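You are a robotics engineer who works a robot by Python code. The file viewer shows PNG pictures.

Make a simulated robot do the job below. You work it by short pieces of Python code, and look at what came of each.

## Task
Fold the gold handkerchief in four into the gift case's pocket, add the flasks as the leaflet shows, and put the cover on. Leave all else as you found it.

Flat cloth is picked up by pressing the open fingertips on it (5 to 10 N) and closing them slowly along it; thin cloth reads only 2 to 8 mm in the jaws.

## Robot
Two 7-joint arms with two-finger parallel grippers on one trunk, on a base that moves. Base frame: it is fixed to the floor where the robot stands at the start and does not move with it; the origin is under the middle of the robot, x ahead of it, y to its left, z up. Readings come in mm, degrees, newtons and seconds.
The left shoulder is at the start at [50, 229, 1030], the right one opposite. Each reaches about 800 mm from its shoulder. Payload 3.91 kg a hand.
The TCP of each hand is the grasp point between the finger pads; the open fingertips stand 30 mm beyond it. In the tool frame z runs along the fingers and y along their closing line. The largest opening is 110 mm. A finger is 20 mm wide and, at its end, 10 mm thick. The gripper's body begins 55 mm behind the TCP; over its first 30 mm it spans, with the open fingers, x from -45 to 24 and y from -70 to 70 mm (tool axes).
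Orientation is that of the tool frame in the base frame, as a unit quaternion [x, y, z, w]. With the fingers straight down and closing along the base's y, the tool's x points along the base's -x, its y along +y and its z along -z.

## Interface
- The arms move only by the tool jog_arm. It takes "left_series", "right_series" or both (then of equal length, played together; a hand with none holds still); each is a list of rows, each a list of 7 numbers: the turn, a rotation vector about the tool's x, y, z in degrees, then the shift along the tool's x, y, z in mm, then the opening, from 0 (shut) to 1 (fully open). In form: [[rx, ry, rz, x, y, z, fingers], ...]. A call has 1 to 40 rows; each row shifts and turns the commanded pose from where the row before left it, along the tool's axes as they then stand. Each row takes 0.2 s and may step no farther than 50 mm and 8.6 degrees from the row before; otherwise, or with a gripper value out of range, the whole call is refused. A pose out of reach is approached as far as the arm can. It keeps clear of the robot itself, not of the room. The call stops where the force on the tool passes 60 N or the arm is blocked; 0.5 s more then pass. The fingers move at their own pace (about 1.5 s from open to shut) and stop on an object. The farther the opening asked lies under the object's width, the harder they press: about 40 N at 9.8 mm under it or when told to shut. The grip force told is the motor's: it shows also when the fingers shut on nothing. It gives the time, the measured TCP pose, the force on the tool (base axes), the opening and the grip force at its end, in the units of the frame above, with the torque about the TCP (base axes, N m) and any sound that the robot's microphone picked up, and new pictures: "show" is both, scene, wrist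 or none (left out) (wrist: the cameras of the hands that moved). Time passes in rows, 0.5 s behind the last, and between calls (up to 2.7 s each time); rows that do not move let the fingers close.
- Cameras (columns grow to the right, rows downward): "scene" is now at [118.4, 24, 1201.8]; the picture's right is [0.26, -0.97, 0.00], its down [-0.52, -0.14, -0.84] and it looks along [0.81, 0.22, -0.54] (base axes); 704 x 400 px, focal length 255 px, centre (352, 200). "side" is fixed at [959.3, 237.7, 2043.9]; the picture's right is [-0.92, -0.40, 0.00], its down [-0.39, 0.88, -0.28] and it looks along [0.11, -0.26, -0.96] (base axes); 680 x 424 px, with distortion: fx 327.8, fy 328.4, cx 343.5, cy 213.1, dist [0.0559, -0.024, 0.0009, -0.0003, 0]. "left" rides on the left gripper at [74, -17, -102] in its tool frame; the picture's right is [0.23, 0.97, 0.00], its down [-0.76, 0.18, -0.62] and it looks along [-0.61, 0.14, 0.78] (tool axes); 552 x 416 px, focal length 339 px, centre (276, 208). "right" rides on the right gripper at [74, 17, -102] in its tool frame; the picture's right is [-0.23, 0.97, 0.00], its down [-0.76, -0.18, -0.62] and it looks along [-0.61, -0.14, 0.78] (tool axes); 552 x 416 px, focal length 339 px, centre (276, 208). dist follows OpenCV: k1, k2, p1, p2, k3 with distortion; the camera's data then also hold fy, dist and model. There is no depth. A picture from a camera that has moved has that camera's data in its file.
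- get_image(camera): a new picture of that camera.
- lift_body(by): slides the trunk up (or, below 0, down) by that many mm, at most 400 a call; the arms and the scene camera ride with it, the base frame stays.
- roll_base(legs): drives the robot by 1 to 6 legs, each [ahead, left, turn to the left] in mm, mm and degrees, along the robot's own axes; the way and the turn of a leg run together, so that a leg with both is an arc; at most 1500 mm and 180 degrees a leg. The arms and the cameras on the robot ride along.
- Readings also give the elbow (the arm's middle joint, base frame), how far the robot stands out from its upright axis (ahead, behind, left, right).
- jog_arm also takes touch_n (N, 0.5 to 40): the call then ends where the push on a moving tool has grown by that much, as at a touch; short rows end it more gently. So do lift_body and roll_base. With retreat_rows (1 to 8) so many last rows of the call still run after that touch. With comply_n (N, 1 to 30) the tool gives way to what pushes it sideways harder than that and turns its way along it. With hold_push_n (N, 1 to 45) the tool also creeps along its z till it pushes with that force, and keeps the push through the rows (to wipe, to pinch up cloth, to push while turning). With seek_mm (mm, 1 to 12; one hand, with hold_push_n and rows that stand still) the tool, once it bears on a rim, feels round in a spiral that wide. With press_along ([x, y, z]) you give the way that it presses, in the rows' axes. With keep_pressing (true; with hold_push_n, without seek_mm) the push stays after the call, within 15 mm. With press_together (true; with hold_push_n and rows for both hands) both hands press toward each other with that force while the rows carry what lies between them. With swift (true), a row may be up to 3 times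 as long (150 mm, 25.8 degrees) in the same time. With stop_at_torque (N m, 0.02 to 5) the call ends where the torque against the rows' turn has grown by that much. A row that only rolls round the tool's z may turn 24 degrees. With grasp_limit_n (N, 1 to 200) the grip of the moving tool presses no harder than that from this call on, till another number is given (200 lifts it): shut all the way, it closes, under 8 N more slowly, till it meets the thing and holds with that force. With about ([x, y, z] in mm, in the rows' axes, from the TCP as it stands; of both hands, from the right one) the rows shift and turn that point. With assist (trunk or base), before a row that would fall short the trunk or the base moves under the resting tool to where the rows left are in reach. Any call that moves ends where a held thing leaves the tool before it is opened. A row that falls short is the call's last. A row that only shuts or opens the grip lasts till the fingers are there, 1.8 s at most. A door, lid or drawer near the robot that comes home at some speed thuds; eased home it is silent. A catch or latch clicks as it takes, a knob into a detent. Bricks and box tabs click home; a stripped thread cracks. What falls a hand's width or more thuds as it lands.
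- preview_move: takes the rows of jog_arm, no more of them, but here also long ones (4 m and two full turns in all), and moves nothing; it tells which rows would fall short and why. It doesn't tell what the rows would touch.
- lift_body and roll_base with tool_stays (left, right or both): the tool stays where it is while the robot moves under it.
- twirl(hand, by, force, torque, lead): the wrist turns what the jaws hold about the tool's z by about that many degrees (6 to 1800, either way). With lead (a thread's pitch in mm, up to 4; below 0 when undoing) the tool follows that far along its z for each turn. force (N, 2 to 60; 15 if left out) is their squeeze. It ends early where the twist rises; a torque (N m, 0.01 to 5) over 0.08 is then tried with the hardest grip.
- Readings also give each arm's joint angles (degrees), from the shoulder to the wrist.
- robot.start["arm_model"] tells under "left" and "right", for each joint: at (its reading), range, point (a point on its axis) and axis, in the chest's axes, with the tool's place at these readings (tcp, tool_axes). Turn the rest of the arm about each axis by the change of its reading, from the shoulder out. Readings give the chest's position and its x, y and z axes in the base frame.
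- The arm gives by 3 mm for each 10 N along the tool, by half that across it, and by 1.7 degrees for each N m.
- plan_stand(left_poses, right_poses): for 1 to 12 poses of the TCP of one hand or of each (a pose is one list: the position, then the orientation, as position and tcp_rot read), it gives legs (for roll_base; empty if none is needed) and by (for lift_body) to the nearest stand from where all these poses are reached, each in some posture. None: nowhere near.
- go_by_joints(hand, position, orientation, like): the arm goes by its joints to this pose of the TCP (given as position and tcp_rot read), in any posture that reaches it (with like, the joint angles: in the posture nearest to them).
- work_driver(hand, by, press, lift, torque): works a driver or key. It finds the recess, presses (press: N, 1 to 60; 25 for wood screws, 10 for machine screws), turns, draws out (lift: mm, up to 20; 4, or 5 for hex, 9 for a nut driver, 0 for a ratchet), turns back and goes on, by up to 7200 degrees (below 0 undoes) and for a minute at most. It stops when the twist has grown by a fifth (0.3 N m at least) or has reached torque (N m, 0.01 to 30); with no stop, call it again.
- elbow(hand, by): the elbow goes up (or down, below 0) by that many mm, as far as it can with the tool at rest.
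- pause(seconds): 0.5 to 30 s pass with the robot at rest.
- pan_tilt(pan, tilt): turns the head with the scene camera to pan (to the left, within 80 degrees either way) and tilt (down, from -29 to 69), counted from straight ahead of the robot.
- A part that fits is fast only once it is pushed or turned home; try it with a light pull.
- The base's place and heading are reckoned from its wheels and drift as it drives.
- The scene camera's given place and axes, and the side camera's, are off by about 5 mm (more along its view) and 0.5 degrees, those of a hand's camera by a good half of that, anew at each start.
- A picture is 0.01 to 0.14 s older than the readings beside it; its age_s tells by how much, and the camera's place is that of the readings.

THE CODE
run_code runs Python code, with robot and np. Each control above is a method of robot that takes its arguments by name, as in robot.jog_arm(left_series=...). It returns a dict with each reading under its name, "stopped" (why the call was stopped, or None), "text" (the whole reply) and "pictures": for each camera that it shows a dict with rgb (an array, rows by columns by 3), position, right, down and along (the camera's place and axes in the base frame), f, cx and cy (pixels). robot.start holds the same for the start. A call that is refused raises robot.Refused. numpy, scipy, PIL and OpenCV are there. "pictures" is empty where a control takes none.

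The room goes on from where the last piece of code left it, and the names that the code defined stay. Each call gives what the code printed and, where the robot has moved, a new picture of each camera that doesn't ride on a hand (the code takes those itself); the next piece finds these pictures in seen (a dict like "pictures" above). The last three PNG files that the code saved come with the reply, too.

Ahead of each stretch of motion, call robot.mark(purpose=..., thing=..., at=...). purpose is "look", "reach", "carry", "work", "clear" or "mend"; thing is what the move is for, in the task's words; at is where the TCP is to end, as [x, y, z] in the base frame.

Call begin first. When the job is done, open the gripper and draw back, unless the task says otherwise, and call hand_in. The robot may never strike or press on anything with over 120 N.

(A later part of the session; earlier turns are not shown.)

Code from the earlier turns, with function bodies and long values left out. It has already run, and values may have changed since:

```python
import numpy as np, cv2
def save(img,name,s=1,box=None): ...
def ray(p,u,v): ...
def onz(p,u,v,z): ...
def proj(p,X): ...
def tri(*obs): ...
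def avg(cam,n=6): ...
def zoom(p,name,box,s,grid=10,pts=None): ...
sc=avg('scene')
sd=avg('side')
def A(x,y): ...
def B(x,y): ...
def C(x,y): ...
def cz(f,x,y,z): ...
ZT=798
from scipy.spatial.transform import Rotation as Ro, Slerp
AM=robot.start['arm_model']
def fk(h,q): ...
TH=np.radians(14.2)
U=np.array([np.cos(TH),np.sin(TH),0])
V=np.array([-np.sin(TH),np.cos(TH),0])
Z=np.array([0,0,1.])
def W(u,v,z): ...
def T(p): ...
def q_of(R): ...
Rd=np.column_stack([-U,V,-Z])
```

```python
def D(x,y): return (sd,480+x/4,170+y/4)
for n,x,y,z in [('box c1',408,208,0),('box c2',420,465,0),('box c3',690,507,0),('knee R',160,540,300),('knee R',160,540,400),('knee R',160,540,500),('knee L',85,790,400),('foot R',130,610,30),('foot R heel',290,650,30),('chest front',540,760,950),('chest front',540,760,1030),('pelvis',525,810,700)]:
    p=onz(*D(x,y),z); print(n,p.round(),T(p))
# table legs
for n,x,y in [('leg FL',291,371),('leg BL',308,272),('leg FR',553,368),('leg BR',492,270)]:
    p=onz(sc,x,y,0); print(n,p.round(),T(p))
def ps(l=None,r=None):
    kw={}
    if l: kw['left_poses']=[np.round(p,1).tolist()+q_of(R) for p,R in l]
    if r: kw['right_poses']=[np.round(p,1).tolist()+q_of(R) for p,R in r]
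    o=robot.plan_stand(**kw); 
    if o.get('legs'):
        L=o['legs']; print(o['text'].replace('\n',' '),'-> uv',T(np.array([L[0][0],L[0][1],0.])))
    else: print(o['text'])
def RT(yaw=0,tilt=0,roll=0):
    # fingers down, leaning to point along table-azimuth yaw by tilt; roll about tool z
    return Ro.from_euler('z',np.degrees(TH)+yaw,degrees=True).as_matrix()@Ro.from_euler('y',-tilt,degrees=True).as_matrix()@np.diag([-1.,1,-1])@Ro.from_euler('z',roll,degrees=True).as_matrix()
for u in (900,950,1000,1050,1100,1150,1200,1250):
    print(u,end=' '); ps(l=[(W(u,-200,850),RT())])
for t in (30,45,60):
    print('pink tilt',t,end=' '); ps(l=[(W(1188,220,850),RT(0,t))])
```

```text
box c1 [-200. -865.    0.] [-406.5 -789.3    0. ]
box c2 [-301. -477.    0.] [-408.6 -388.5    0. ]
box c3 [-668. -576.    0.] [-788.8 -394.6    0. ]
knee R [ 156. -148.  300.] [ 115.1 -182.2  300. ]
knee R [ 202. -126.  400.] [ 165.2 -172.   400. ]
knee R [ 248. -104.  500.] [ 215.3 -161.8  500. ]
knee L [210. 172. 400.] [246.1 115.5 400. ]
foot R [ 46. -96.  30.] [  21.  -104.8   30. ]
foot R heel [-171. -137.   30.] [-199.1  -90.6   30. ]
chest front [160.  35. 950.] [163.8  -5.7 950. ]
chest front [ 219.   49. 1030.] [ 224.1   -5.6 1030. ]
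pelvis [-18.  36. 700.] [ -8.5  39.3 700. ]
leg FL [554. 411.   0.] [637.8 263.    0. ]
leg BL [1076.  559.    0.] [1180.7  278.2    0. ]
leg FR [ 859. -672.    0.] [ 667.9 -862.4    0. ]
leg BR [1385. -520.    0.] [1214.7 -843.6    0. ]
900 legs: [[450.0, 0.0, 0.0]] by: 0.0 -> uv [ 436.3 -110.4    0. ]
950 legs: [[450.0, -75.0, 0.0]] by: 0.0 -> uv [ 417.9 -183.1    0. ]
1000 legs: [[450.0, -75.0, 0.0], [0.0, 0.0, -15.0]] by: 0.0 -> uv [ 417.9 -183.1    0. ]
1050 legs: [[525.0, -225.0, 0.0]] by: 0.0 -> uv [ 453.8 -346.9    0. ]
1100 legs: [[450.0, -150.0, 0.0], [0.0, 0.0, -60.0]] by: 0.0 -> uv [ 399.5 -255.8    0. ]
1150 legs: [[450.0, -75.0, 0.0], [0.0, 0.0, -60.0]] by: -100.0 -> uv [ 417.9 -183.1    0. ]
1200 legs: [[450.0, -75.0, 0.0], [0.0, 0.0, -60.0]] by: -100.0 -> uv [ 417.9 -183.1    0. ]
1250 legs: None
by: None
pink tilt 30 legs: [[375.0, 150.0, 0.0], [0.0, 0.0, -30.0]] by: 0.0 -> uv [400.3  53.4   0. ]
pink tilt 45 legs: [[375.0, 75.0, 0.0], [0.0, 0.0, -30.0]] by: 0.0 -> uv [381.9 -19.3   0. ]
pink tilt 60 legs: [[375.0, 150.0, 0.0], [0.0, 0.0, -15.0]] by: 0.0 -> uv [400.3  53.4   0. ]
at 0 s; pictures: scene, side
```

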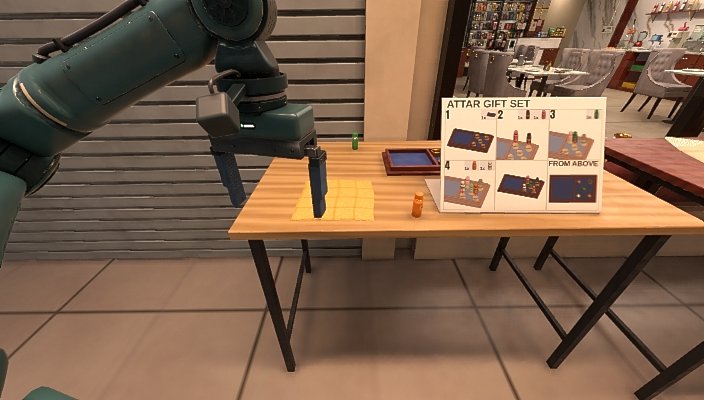

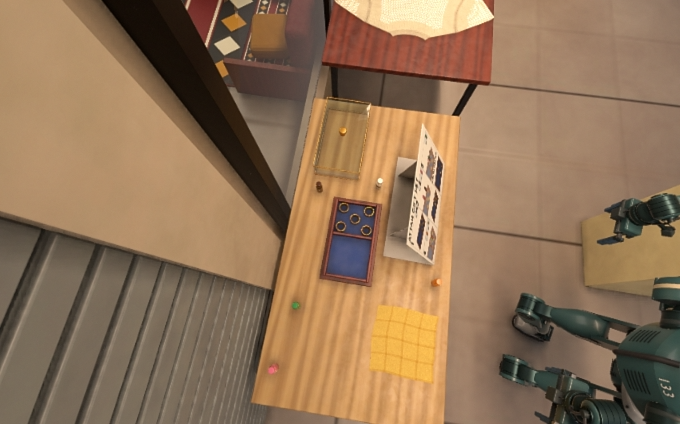

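```python
S=dict(robot.start)
def upd(r,show=True):
    for k,v in r.items():
        if k not in('pictures',): S[k]=v
    if show:
        print('stopped:',r.get('stopped'))
    return r
def pose(h): return np.array(S[h+'_position'],float), Ro.from_quat(S[h+'_tcp_rot']).as_matrix()
def leg_to(u,v,hd):
    x,y,h=S['robot x, y, heading']; d=W(u,v,0)[:2]-[x,y]; th=np.radians(hd-h); a=np.radians(h)+th/2
    s=np.sinc(th/2/np.pi); M=np.array([[np.cos(a),np.sin(a)],[-np.sin(a),np.cos(a)]])
    return [*(M@d/s).round(1).tolist(),round(hd-h,1)]
robot.mark(purpose='reach',thing='gold handkerchief',at=W(845,150,830).round().tolist())
r=upd(robot.lift_body(by=150))
L=leg_to(300,63,14.2);print(L)
r=upd(robot.roll_base(legs=[L])); print(r['text'])
```

```text
stopped: None
[292.3, 97.6, 14.3]
stopped: None
time: 4.8
left_position: [578.5, 415.0, 1186.8]
left_tcp_rot: [-0.124, 0.992, -0.001, 0.0]
left_ft_force: [0.1, 1.0, 0.3]
left_torque: [-0.02, -0.01, -0.02]
left_opening: 110.1
left_grip_force: 0.1
left_joint angles: [108.9, 49.1, -73.9, 112.2, 114.5, -112.3, 69.9]
left_elbow: [407.6, 632.0, 1258.6]
right_position: [625.2, -169.7, 1121.2]
right_tcp_rot: [-0.125, 0.992, 0.0, 0.001]
right_ft_force: [-0.1, 0.5, -0.7]
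right_torque: [0.01, -0.01, 0.02]
right_opening: 110.1
right_grip_force: 0.1
right_joint angles: [39.4, 106.1, -17.0, 129.8, -65.2, 99.3, -145.9]
right_elbow: [414.6, -377.3, 1256.7]
trunk travel left (down, up): [-400.0, 103.0]
robot x, y, heading: [271.7, 132.5, 14.1]
stands out: [411.0, 295.0, 517.0, 599.0]
chest position: [272.0, 132.3, 1180.0]
chest axes: [[0.9691, 0.2466, 0.0002], [-0.2466, 0.9691, 0.0], [-0.0002, 0.0, 1.0]]
head pan, tilt: [15.1, 32.7]
at 5 s; pictures: scene, side
```

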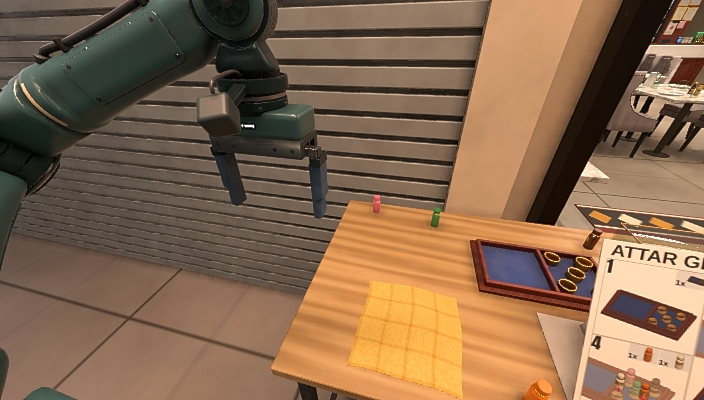

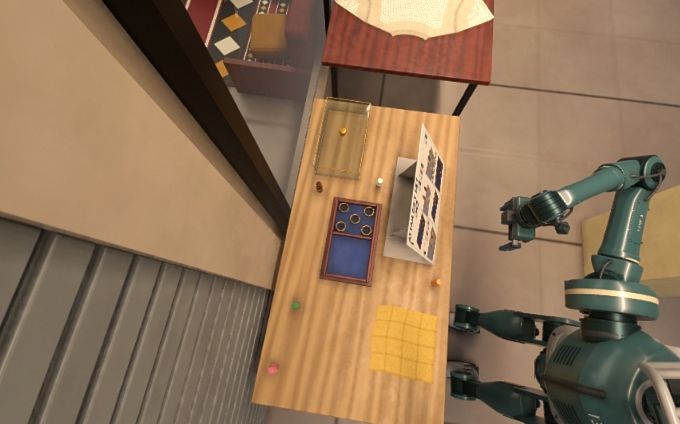

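```python
sc1=avg('scene',4)
robot.mark(purpose='look',thing='gold handkerchief',at=S['left_position'])
r=upd(robot.pan_tilt(pan=-8,tilt=52))
sc2=avg('scene',6); sd=avg('side',6)
print({k:v for k,v in sc2.items() if k!='rgb'})
zoom(sc2,'a.png',(240,160,400,320),8)
zoom(sc2,'b.png',(370,90,560,220),7)
```

```text
stopped: None
{'position': array([ 378.3,  147.3, 1323.2]), 'right': array([ 0.1098, -0.994 ,  0.    ]), 'down': array([-0.7822, -0.0864, -0.617 ]), 'along': array([ 0.6133,  0.0677, -0.7869]), 'f': 255.0, 'cx': 352.0, 'cy': 200.0, 'age_s': 0.113}
at 6 s; pictures: scene, side, a.png, b.png
```

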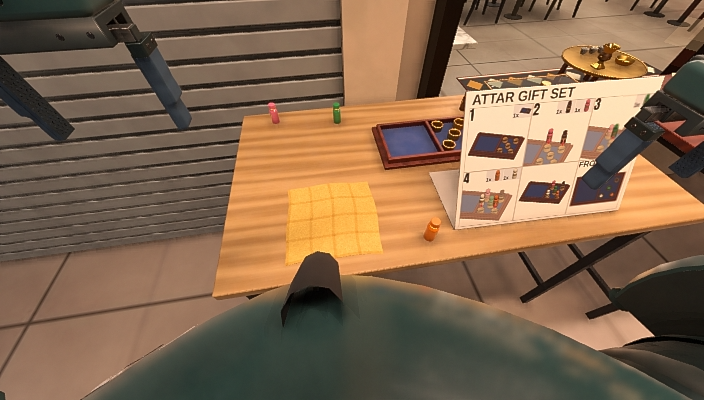

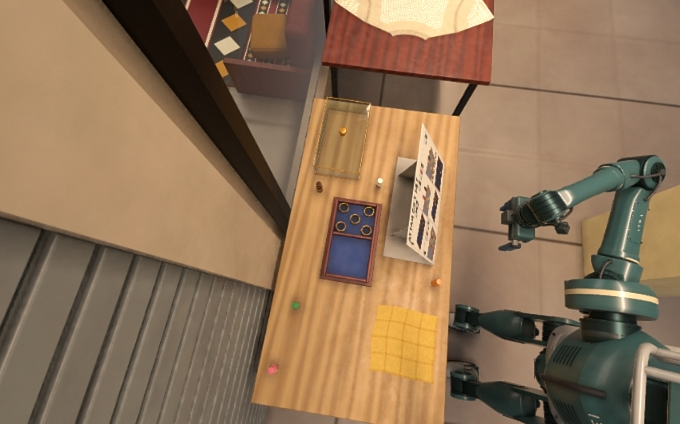

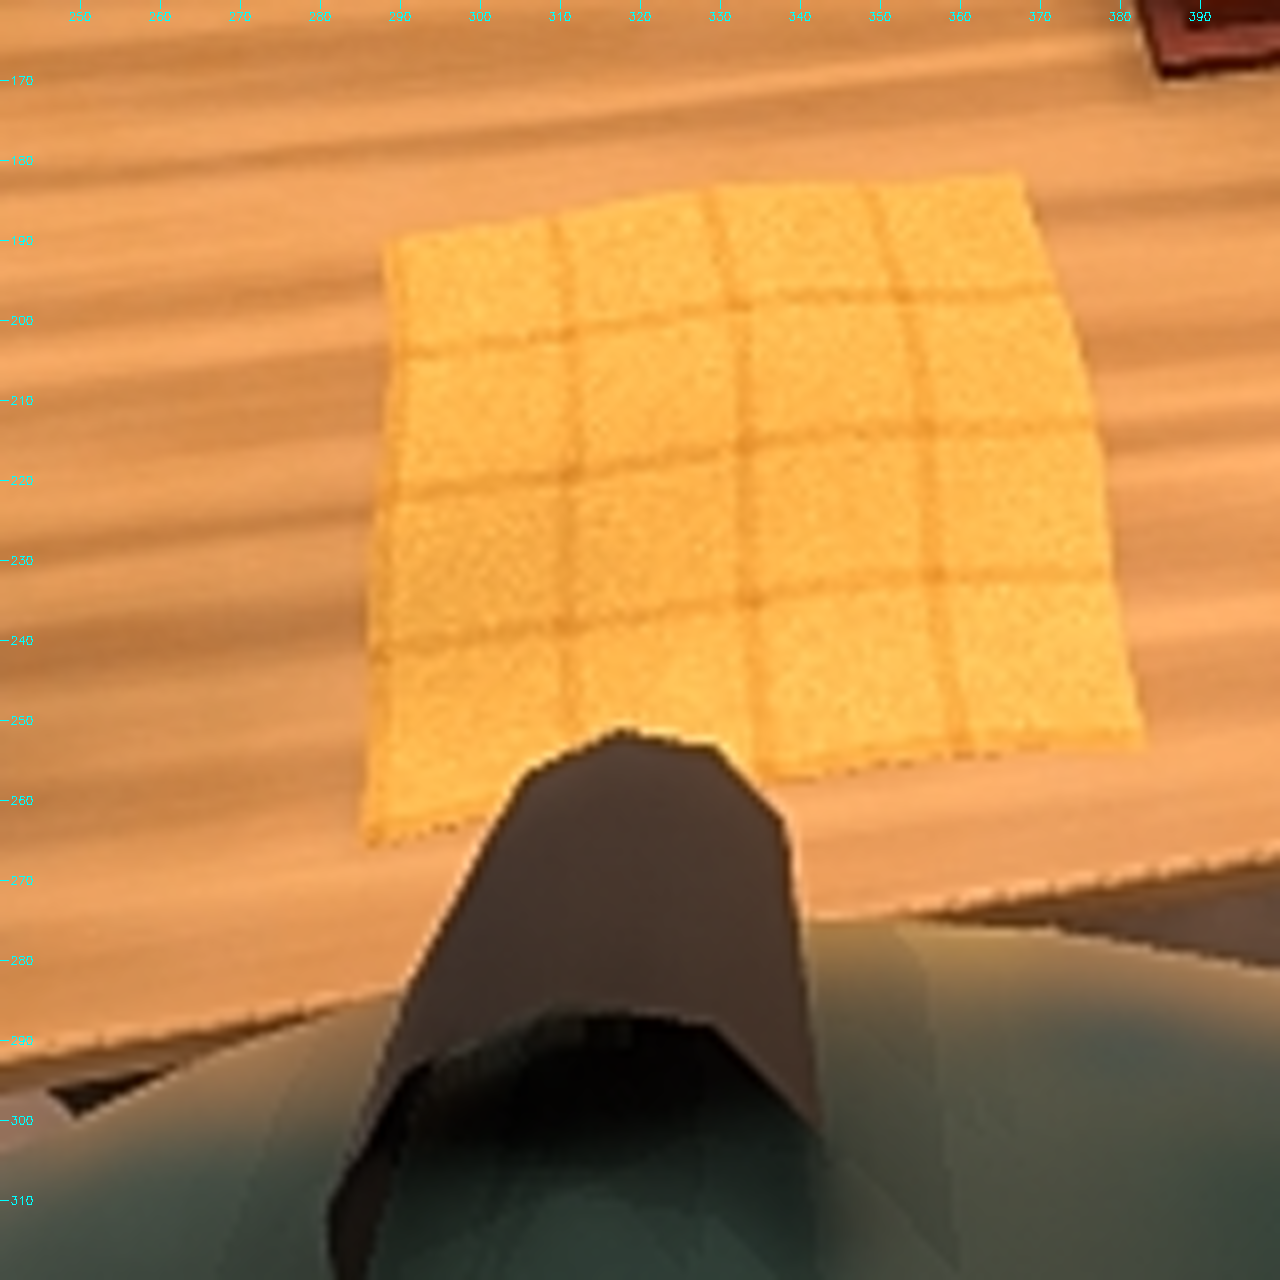

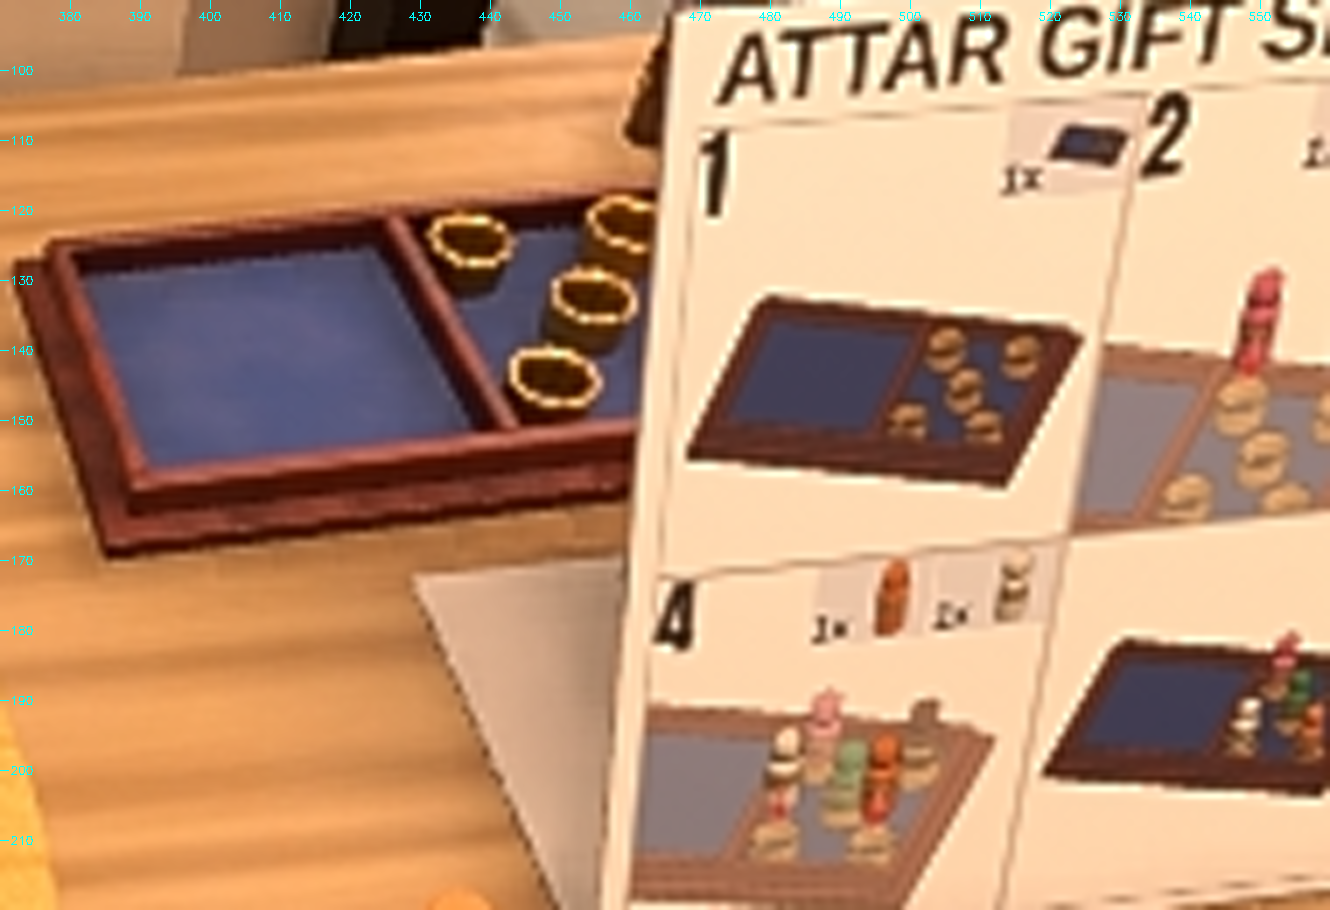

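```python
def A2(x,y): return (sc2,240+x/8,160+y/8)
for n,a,b,c in [('nearL',A(424,603),B(1098,742),A2(360,848)),('nearR',A(921,606),B(1129,339),A2(1146,747)),('farR',A(907,367),B(771,269),A2(1019,173)),('farL',A(512,367),B(717,662),A2(384,240))]:
    X,e=tri(a,c); X2,e2=tri(b,c)
    print(n,T(X),e,T(X2),e2,'| z800: sc',T(onz(*a,800)),'sd',T(onz(*b,800)),'sc2',T(onz(*c,800)))
from scipy.interpolate import PchipInterpolator, CubicSpline
def rows_from(p0,R0,P,Rs,G):
    rows=[];p,R=p0,R0
    for p1,R1,g in zip(P,Rs,G):
        rv=Ro.from_matrix(R.T@R1).as_rotvec(degrees=True); d=R.T@(p1-p)
        rows.append([*np.round(rv,3).tolist(),*np.round(d,3).tolist(),float(np.clip(g,0,1))]); p,R=p1,R1
    return rows
def path(p0,R0,g0,wps,n=None,vmax=42,wmax=7.5,ease=0.25):
    # wps: list of (pos,R,opening mm); smooth curve through them
    P=[p0]+[w[0] for w in wps]; Rs=[R0]+[w[1] for w in wps]; G=[g0]+[w[2] for w in wps]
    L=[max(np.linalg.norm(P[i+1]-P[i])/vmax,np.degrees(Ro.from_matrix(Rs[i].T@Rs[i+1]).magnitude())/wmax,0.3) for i in range(len(wps))]
    s=np.r_[0,np.cumsum(L)]
    f=PchipInterpolator(s,np.array([[x@U,x@V,x[2]] for x in P])); sl=Slerp(s,Ro.from_matrix(np.array(Rs)))
    def mk(n):
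        t=(np.arange(n)+.5)/n; w=np.minimum(1,np.minimum(t,1-t)/max(ease,1e-6)*0.8+0.2); c=np.cumsum(w); ss=np.minimum(c/c[-1]*s[-1],s[-1])
        return [W(*x) for x in f(ss)],list(sl(ss).as_matrix()),list(np.interp(ss,s,G)/110)
    if n is None:
        n=max(2,int(np.ceil(s[-1])))
        while True:
            a=mk(n); rw=np.array(rows_from(p0,R0,*a))
            if np.linalg.norm(rw[:,3:6],axis=1).max()<=min(49,vmax*1.15) and np.linalg.norm(rw[:,:3],axis=1).max()<=min(8.4,wmax*1.12): break
            n+=1
    return mk(n)
def plan(h,wps,g0=None,start=None,**kw):
    p0,R0=start or pose(h)
    if g0 is None: g0=min(110,S[h+'_opening'])
    return rows_from(p0,R0,*path(p0,R0,g0,wps,**kw))
def plan2(wl,wr,gl=None,gr=None,**kw):
    n=max(len(plan('left',wl,gl,**kw)),len(plan('right',wr,gr,**kw)))
    return plan('left',wl,gl,n=n,**kw),plan('right',wr,gr,n=n,**kw)
RL=RT(-90);RR=RT(90)
print((RL[:,0]@V),(RR[:,0]@V))
l,r_=plan2([(W(780,200,1020),RT(-60),70),(W(835,150,900),RL,50)],[(W(700,-130,1030),RT(60),70),(W(835,-20,900),RR,50)])
print(len(l)); o=robot.preview_move(left_series=l,right_series=r_); print(o)
```

```text
nearL [651.1 163.5 795.7] [np.float64(0.1), np.float64(0.1)] [650.7 170.2 796.4] [np.float64(6.8), np.float64(6.8)] | z800: sc [645.5 161.8 800. ] sd [650.8 176.5 800. ] sc2 [649.1 162.4 800. ]
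nearR [649.8 -54.1 798.2] [np.float64(1.1), np.float64(1.1)] [648.9 -47.4 803.1] [np.float64(6.9), np.float64(6.9)] | z800: sc [646.9 -52.8 800. ] sd [649.8 -40.8 800. ] sc2 [649.1 -54.9 800. ]
farR [871.4 -57.9 795.3] [np.float64(0.4), np.float64(0.4)] [864.9 -50.1 803.6] [np.float64(6.5), np.float64(6.5)] | z800: sc [862.4 -56.9 800. ] sd [865.7 -43.8 800. ] sc2 [867.3 -57.3 800. ]
farL [873.5 162.2 792.1] [np.float64(1.1), np.float64(1.1)] [868.3 166.7 798.7] [np.float64(6.8), np.float64(6.8)] | z800: sc [858.9 160.1 800. ] sd [867.9 173.4 800. ] sc2 [866.7 159.5 800. ]
1.0 -1.0
15
{'stopped': None, 'text': 'right hand would fall short: row 9, 10, 11, 12, 13, 14, 15 (row 9: joint 1, 7 at its end (1 is at the shoulder); short by 22.0 mm and 5.0 degrees; another posture of the arm reaches the last pose; with assist the robot looks for a place from which the rows are in reach)', 'right hand would fall short': 'row 9, 10, 11, 12, 13, 14, 15 (row 9: joint 1, 7 at its end (1 is at the shoulder); short by 22.0 mm and 5.0 degrees; another posture of the arm reaches the last pose; with assist the robot looks for a place from which the rows are in reach)', 'pictures': {}}
at 6 s; pictures: scene, side
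```

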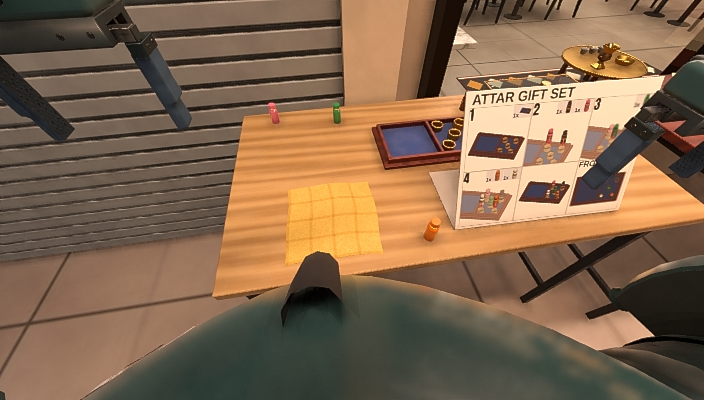

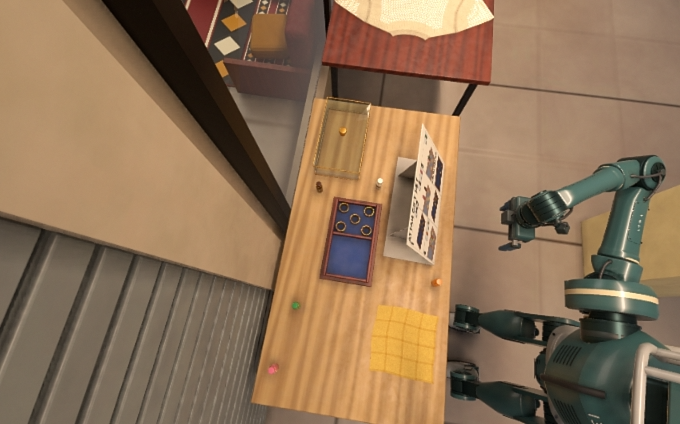

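```python
def chest(): return np.array(S['chest position'],float), np.array(S['chest axes'],float).T
def jac(h,q):
    m=AM[h]; R=np.eye(3); t=np.zeros(3); pts=[];ax=[]
    for i in range(7):
        p=np.array(m['point'][i]); a=np.array(m['axis'][i]); a=a/np.linalg.norm(a)
        pts.append(R@p+t);ax.append(R@a)
        Ri=Ro.from_rotvec(a*np.radians(q[i]-m['at'][i])).as_matrix()
        t=R@(p-Ri@p)+t; R=R@Ri
    tcp=R@np.array(m['tcp'])+t; pts=np.array(pts);ax=np.array(ax)
    return tcp,R@np.array(m['tool_axes']).T,pts,np.vstack([np.cross(ax,tcp-pts).T/300,ax.T])
def ik(h,q,p,R,ch=None,it=30):
    c,C=ch or chest(); p=C.T@(p-c);R=C.T@R; q=np.array(q,float); rg=np.array(AM[h]['range'])
    for i in range(it):
        t,Rt,pts,J=jac(h,q); e=np.r_[(p-t)/300,Ro.from_matrix(R@Rt.T).as_rotvec()]
        if np.linalg.norm(e)<1e-4: break
        w=np.clip(np.minimum(q-rg[:,0],rg[:,1]-q)/15,0.03,1)
        dq=w*(J.T@np.linalg.solve((J*w)@J.T+1e-4*np.eye(6),e)); dq*=min(1,0.3/np.abs(dq).max())
        q=np.clip(q+np.degrees(dq),rg[:,0],rg[:,1])
    return q,np.linalg.norm(e[:3])*300,pts@C.T+c
def sim(h,rows,q=None,start=None,ch=None,every=3):
    p,R=start or pose(h); q=q if q is not None else S[h+'_joint angles']; out=[]
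    for i,rw in enumerate(rows):
        p=p+R@np.array(rw[3:6]); R=R@Ro.from_rotvec(rw[:3],degrees=True).as_matrix()
        q,e,pts=ik(h,q,p,R,ch); out.append((p,R,q,pts,e))
        if every and (i%every==every-1 or i==len(rows)-1): print(i+1,T(p),q.round(),'elbow',T(pts[3]).round(),'err',round(e,1))
    return out
sim('left',l);
for yaw in(-90,):
    l,r_=plan2([(W(780,200,1020),RT(-60),70),(W(835,143,900),RL,50)],[(W(700,-130,1030),RT(yaw*.66),70),(W(835,-37,900),RT(yaw),50)])
    sim('right',r_); print(robot.preview_move(left_series=l,right_series=r_)['text'])
zoom(sd,'a.png',(470,140,680,300),6,grid=20)
```

```text
3 [ 686.5  252.6 1161.5] [ 103.   47.  -73.  110.  109. -111.   56.] elbow [ 565.  504. 1238.] err 0.0
6 [ 729.9  231.7 1102.9] [  94.   42.  -74.  105.   98. -107.   31.] elbow [ 590.  482. 1203.] err 0.0
9 [ 772.9  204.8 1032.6] [  87.   35.  -78.   96.   89. -100.    5.] elbow [ 611.  453. 1170.] err 0.0
12 [813.9 171.5 950.4] [ 81.  26. -83.  83.  81. -91. -22.] elbow [ 630.  409. 1136.] err 0.0
15 [835. 150. 900.] [ 77.  20. -86.  72.  79. -86. -37.] elbow [ 638.  376. 1115.] err 0.0
3 [ 585.9 -274.  1112.6] [   6.  104.   15.  131.  -65.   96. -124.] elbow [ 358. -466. 1264.] err 0.0
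6 [ 637.9 -197.5 1077.8] [-21. 131.  27. 128. -59.  68. -95.] elbow [ 437. -397. 1368.] err 0.0
9 [ 702.9 -127.2 1027.8] [-41. 147.  36. 115. -58.  58. -66.] elbow [ 536. -326. 1369.] err 0.0
12 [784.5 -66.2 951.6] [-66. 147.  55.  94. -72.  64. -43.] elbow [ 597. -322. 1279.] err 58.0
15 [835. -37. 900.] [-66. 147.  51.  81. -68.  58. -37.] elbow [ 597. -323. 1278.] err 153.5
right hand would fall short: row 11, 12, 13, 14, 15 (row 11: joint 1, 2 at its end (1 is at the shoulder); short by 5.0 mm and 1.0 degrees; another posture of the arm reaches the last pose; with assist the robot looks for a place from which the rows are in reach)
at 6 s; pictures: scene, side, a.png
```

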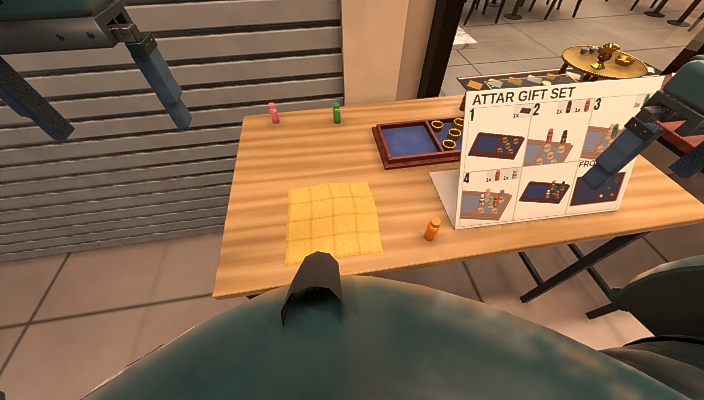

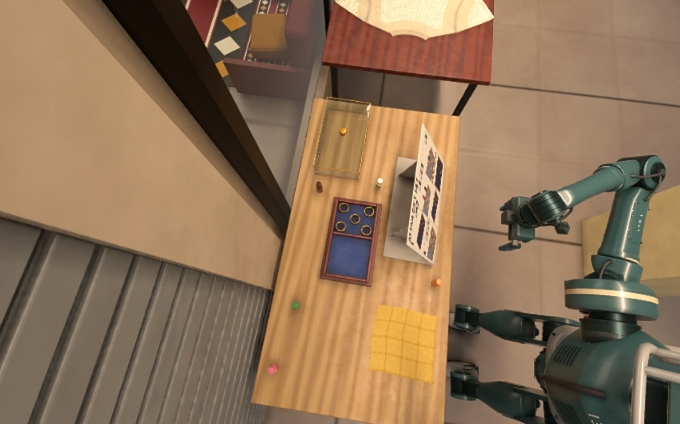

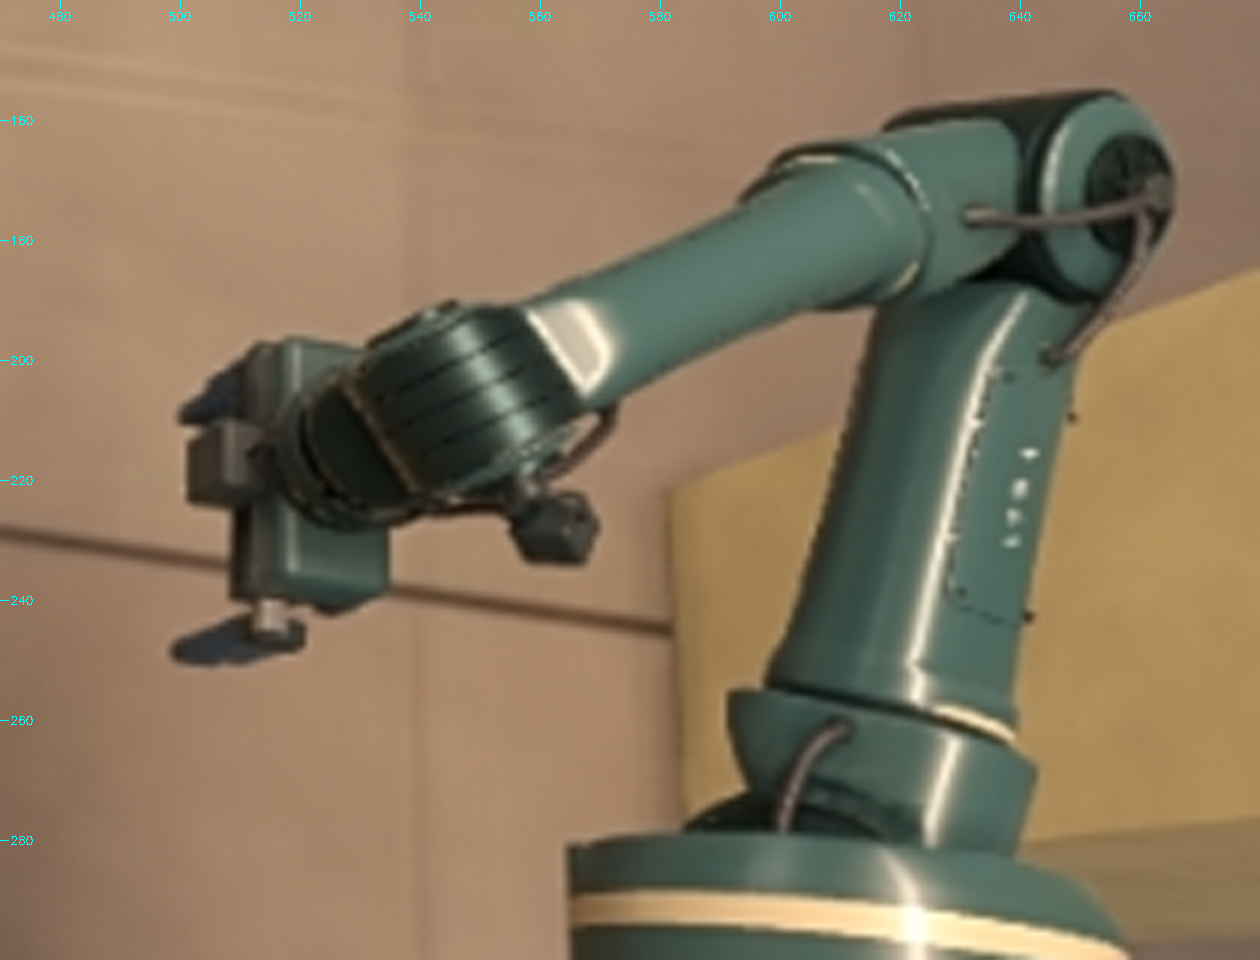

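```python
def seg_d(P,a,b):
    t=np.clip((P-a)@(b-a)/((b-a)@(b-a)),0,1); return np.linalg.norm(P-(a+t[:,None]*(b-a)),axis=1)
# leaflet board sample points (table frame)
LB=np.array([W(681+(832-681)*a,v,803+(1069-803)*a) for a in np.linspace(0,1,16) for v in np.linspace(-645,-221,30)]+
            [W(uu,v,803+(zz)) for v in(-305,-555) for uu,zz in[(850,0),(830,40),(810,80),(790,120),(775,150)]])
def hand_pts(p,R,op=110):
    L=[(x,y,z) for x in(-45,24) for y in(-70,-35,0,35,70) for z in(-55,-85,-115)]+[(x,y,z) for x in (-10,10) for y in(-op/2-12,op/2+12) for z in(30,0,-30)]+[(x,y,z) for x in(60,95) for y in(-38,38) for z in(-82,-125)]
    return p+np.array(L)@R.T
def clear(p,R,pts,op=110):
    d=dict(upper=seg_d(LB,pts[1],pts[3]).min()-65,fore=seg_d(LB,pts[3],pts[5]).min()-48,wrist=seg_d(LB,pts[5],p-R[:,2]*110).min()-55)
    H=hand_pts(p,R,op); d['hand']=np.linalg.norm(H[:,None]-LB[None],axis=2).min()-8
    return {k:int(v) for k,v in d.items()}
def jpath(h,q0,q1,ch=None):
    c,C=ch or chest()
    for t in np.linspace(0,1,11):
        q=np.array(q0)*(1-t)+np.array(q1)*t; p,R,pts=fk(h,q); p=C@p+c;R=C@R;pts=pts@C.T+c
        print(round(t,1),T(p).round(),'z',T(R[:,2]*100).round(),'elb',T(pts[3]).round(),clear(p,R,pts))
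pr=W(835,-39,930)
qr,e,pts=ik('right',[70,25,-75,72,-101,86,-37],pr,RT(-90)); print(qr.round(),e)
jpath('right',S['right_joint angles'],qr)
```

```text
[  76.   22.  -78.   75. -104.   93.  -38.] 0.013009235448460943
0.0 [ 565. -316. 1121.] z [  -0.    0. -100.] elb [ 311. -467. 1254.] {'upper': 414, 'fore': 312, 'wrist': 257, 'hand': 226}
0.1 [ 599. -317. 1102.] z [  2.  11. -99.] elb [ 338. -476. 1217.] {'upper': 414, 'fore': 276, 'wrist': 220, 'hand': 178}
0.2 [ 634. -310. 1079.] z [  3.  20. -98.] elb [ 370. -477. 1183.] {'upper': 393, 'fore': 235, 'wrist': 178, 'hand': 129}
0.3 [ 669. -296. 1054.] z [  2.  26. -96.] elb [ 405. -471. 1153.] {'upper': 348, 'fore': 189, 'wrist': 134, 'hand': 79}
0.4 [ 702. -273. 1029.] z [  0.  30. -95.] elb [ 442. -458. 1129.] {'upper': 303, 'fore': 144, 'wrist': 90, 'hand': 30}
0.5 [ 733. -242. 1004.] z [ -2.  31. -95.] elb [ 481. -439. 1111.] {'upper': 260, 'fore': 101, 'wrist': 48, 'hand': 0}
0.6 [ 761. -205.  982.] z [ -5.  30. -95.] elb [ 519. -413. 1099.] {'upper': 222, 'fore': 64, 'wrist': 10, 'hand': -2}
0.7 [ 785. -164.  963.] z [ -7.  26. -96.] elb [ 554. -382. 1094.] {'upper': 188, 'fore': 36, 'wrist': -10, 'hand': 0}
0.8 [ 804. -121.  947.] z [ -7.  19. -98.] elb [ 586. -346. 1094.] {'upper': 161, 'fore': 35, 'wrist': 21, 'hand': 26}
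0.9 [821. -79. 936.] z [ -5.  10. -99.] elb [ 614. -306. 1101.] {'upper': 140, 'fore': 53, 'wrist': 72, 'hand': 75}
1.0 [835. -39. 930.] z [   0.    0. -100.] elb [ 634. -263. 1112.] {'upper': 127, 'fore': 80, 'wrist': 127, 'hand': 129}
at 6 s; pictures: none, as the robot has not moved
```

```python
pr=W(700,-45,1060)
qr,e,pts=ik('right',[85,45,-70,105,-85,105,-45],pr,RT(-80)); print(qr.round(),e)
jpath('right',S['right_joint angles'],qr)
```

```text
[ 87.  34. -73. 111. -87. 105. -23.] 0.0010347725674350527
0.0 [ 565. -316. 1121.] z [  -0.    0. -100.] elb [ 311. -467. 1254.] {'upper': 414, 'fore': 312, 'wrist': 257, 'hand': 226}
0.1 [ 582. -307. 1106.] z [   0.    8. -100.] elb [ 333. -475. 1222.] {'upper': 414, 'fore': 289, 'wrist': 234, 'hand': 195}
0.2 [ 601. -292. 1092.] z [  0.  15. -99.] elb [ 360. -477. 1193.] {'upper': 406, 'fore': 264, 'wrist': 210, 'hand': 165}
0.3 [ 620. -271. 1080.] z [ -1.  20. -98.] elb [ 391. -475. 1169.] {'upper': 368, 'fore': 239, 'wrist': 186, 'hand': 136}
0.4 [ 639. -245. 1070.] z [ -3.  24. -97.] elb [ 425. -466. 1150.] {'upper': 329, 'fore': 216, 'wrist': 163, 'hand': 113}
0.5 [ 656. -215. 1064.] z [ -5.  25. -97.] elb [ 461. -453. 1138.] {'upper': 291, 'fore': 196, 'wrist': 143, 'hand': 96}
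0.6 [ 671. -182. 1060.] z [ -6.  24. -97.] elb [ 497. -435. 1133.] {'upper': 257, 'fore': 181, 'wrist': 127, 'hand': 83}
0.7 [ 683. -147. 1058.] z [ -7.  20. -98.] elb [ 532. -413. 1134.] {'upper': 228, 'fore': 175, 'wrist': 123, 'hand': 86}
0.8 [ 692. -112. 1058.] z [ -7.  15. -99.] elb [ 564. -386. 1141.] {'upper': 203, 'fore': 174, 'wrist': 133, 'hand': 102}
0.9 [ 697.  -78. 1059.] z [  -4.    8. -100.] elb [ 592. -356. 1154.] {'upper': 185, 'fore': 175, 'wrist': 156, 'hand': 125}
1.0 [ 700.  -45. 1060.] z [   0.    0. -100.] elb [ 616. -322. 1171.] {'upper': 173, 'fore': 178, 'wrist': 187, 'hand': 152}
at 6 s; pictures: none, as the robot has not moved
```

```python
robot.mark(purpose='reach',thing='gold handkerchief',at=W(835,-39,830).round().tolist())
r=upd(robot.go_by_joints(hand='right',position=pr.round(1).tolist(),orientation=q_of(RT(-80)),like=qr.round(1).tolist()))
print(T(pose('right')[0]),S['right_joint angles'],T(np.array(S['right_elbow'])),S['chest position'])
l,r_=plan2([(W(780,190,1010),RT(-65),70),(W(835,144,890),RL,50)],[(W(790,-41,965),RT(-88),70),(W(835,-39,890),RL,50)])
print(len(l),robot.preview_move(left_series=l,right_series=r_)['text'])
for p,R,q,pts,e in sim('right',r_)[::3]: print(clear(p,R,pts))
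```

```text
stopped: None
[ 699.1  -45.2 1061.2] [85.5, 33.2, -72.3, 110.6, -88.3, 105.6, -22.7] [ 615.9 -322.8 1167.6] [274.2, 131.5, 1184.8]
14 every row is in reach
3 [ 723.4  -44.  1039.9] [ 83.  32. -74. 106. -92. 104. -25.] elbow [ 620. -318. 1159.] err 0.0
6 [764.1 -42.2 997.5] [ 80.  30. -77.  97. -98.  99. -29.] elbow [ 624. -304. 1141.] err 0.0
9 [799.5 -40.6 951.6] [  77.   26.  -79.   87. -102.   94.  -33.] elbow [ 629. -287. 1124.] err 0.0
12 [827.3 -39.3 905.1] [  74.   22.  -81.   76. -105.   89.  -37.] elbow [ 632. -268. 1106.] err 0.0
14 [835. -39. 890.] [  73.   21.  -82.   73. -106.   87.  -39.] elbow [ 633. -260. 1100.] err 0.0
{'upper': 169, 'fore': 174, 'wrist': 183, 'hand': 150}
{'upper': 160, 'fore': 148, 'wrist': 157, 'hand': 135}
{'upper': 147, 'fore': 115, 'wrist': 134, 'hand': 128}
{'upper': 134, 'fore': 88, 'wrist': 126, 'hand': 127}
{'upper': 125, 'fore': 72, 'wrist': 126, 'hand': 128}
at 9 s; pictures: scene, side
```

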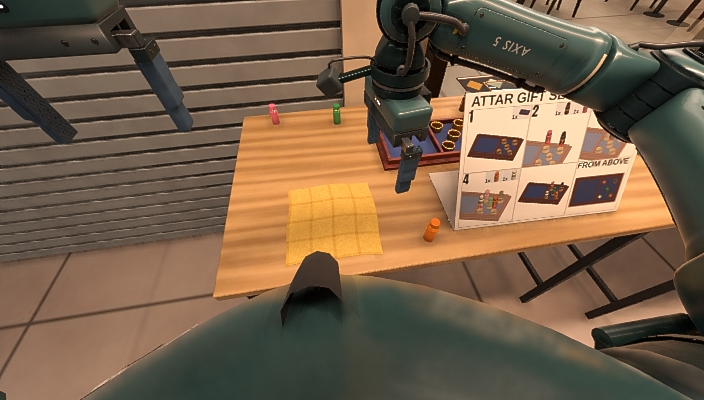

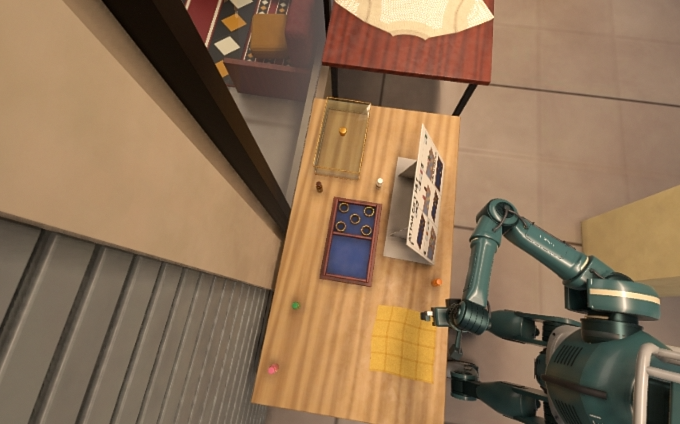

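```python
hr0=avg('right',4)
def jog(left=None,right=None,**kw):
    a={}
    if left is not None: a['left_series']=left
    if right is not None: a['right_series']=right
    r=upd(robot.jog_arm(**a,**kw))
    for h,rw in(('left',left),('right',right)):
        if rw is not None:
            p,R=pose(h); print(h,T(p),'z',T(R[:,2]*100),'yawx',round(np.degrees(np.arctan2(R[:,0]@V,R[:,0]@U)),1),'open',S[h+'_opening'],'grip',S[h+'_grip_force'],'F',T(np.array(S[h+'_ft_force'])),'tq',S[h+'_torque'],'elb',T(np.array(S[h+'_elbow'])).round(),np.round(S[h+'_joint angles']))
    ex=[ln for ln in r['text'].split('\n') if not ln.startswith(('left_','right_','time','trunk','robot x','stands','chest','head'))]
    if ex: print(ex)
    return r
r=jog(l,r_)
hl=avg('left',4);hr=avg('right',4)
zoom(hl,'a.png',(0,0,552,416),2,grid=50);zoom(hr,'b.png',(0,0,552,416),2,grid=50);zoom(hr0,'c.png',(0,0,552,416),2,grid=50)
```

```text
stopped: None
left [833.  143.7 892.1] z [   0.2    0.4 -100. ] yawx 90.1 open 49.8 grip 0.1 F [0.5 0.6 0.3] tq [0.02, -0.03, 0.0] elb [ 642.  368. 1135.] [ 82.  18. -95.  72.  85. -80. -36.]
right [836.8 -38.6 888.4] z [  -0.    -0.3 -100. ] yawx 90.2 open 50.5 grip 0.0 F [-0.8  0.5 -0.1] tq [0.0, 0.04, -0.02] elb [ 639. -259. 1109.] [  76.   21.  -86.   72. -102.   85.  -39.]
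["left joints allow a turn about the tool's z of: [130.0, -210.0]", "right joints allow a turn about the tool's z of: [230.0, -130.0]"]
at 13 s; pictures: scene, side, a.png, b.png, c.png
```

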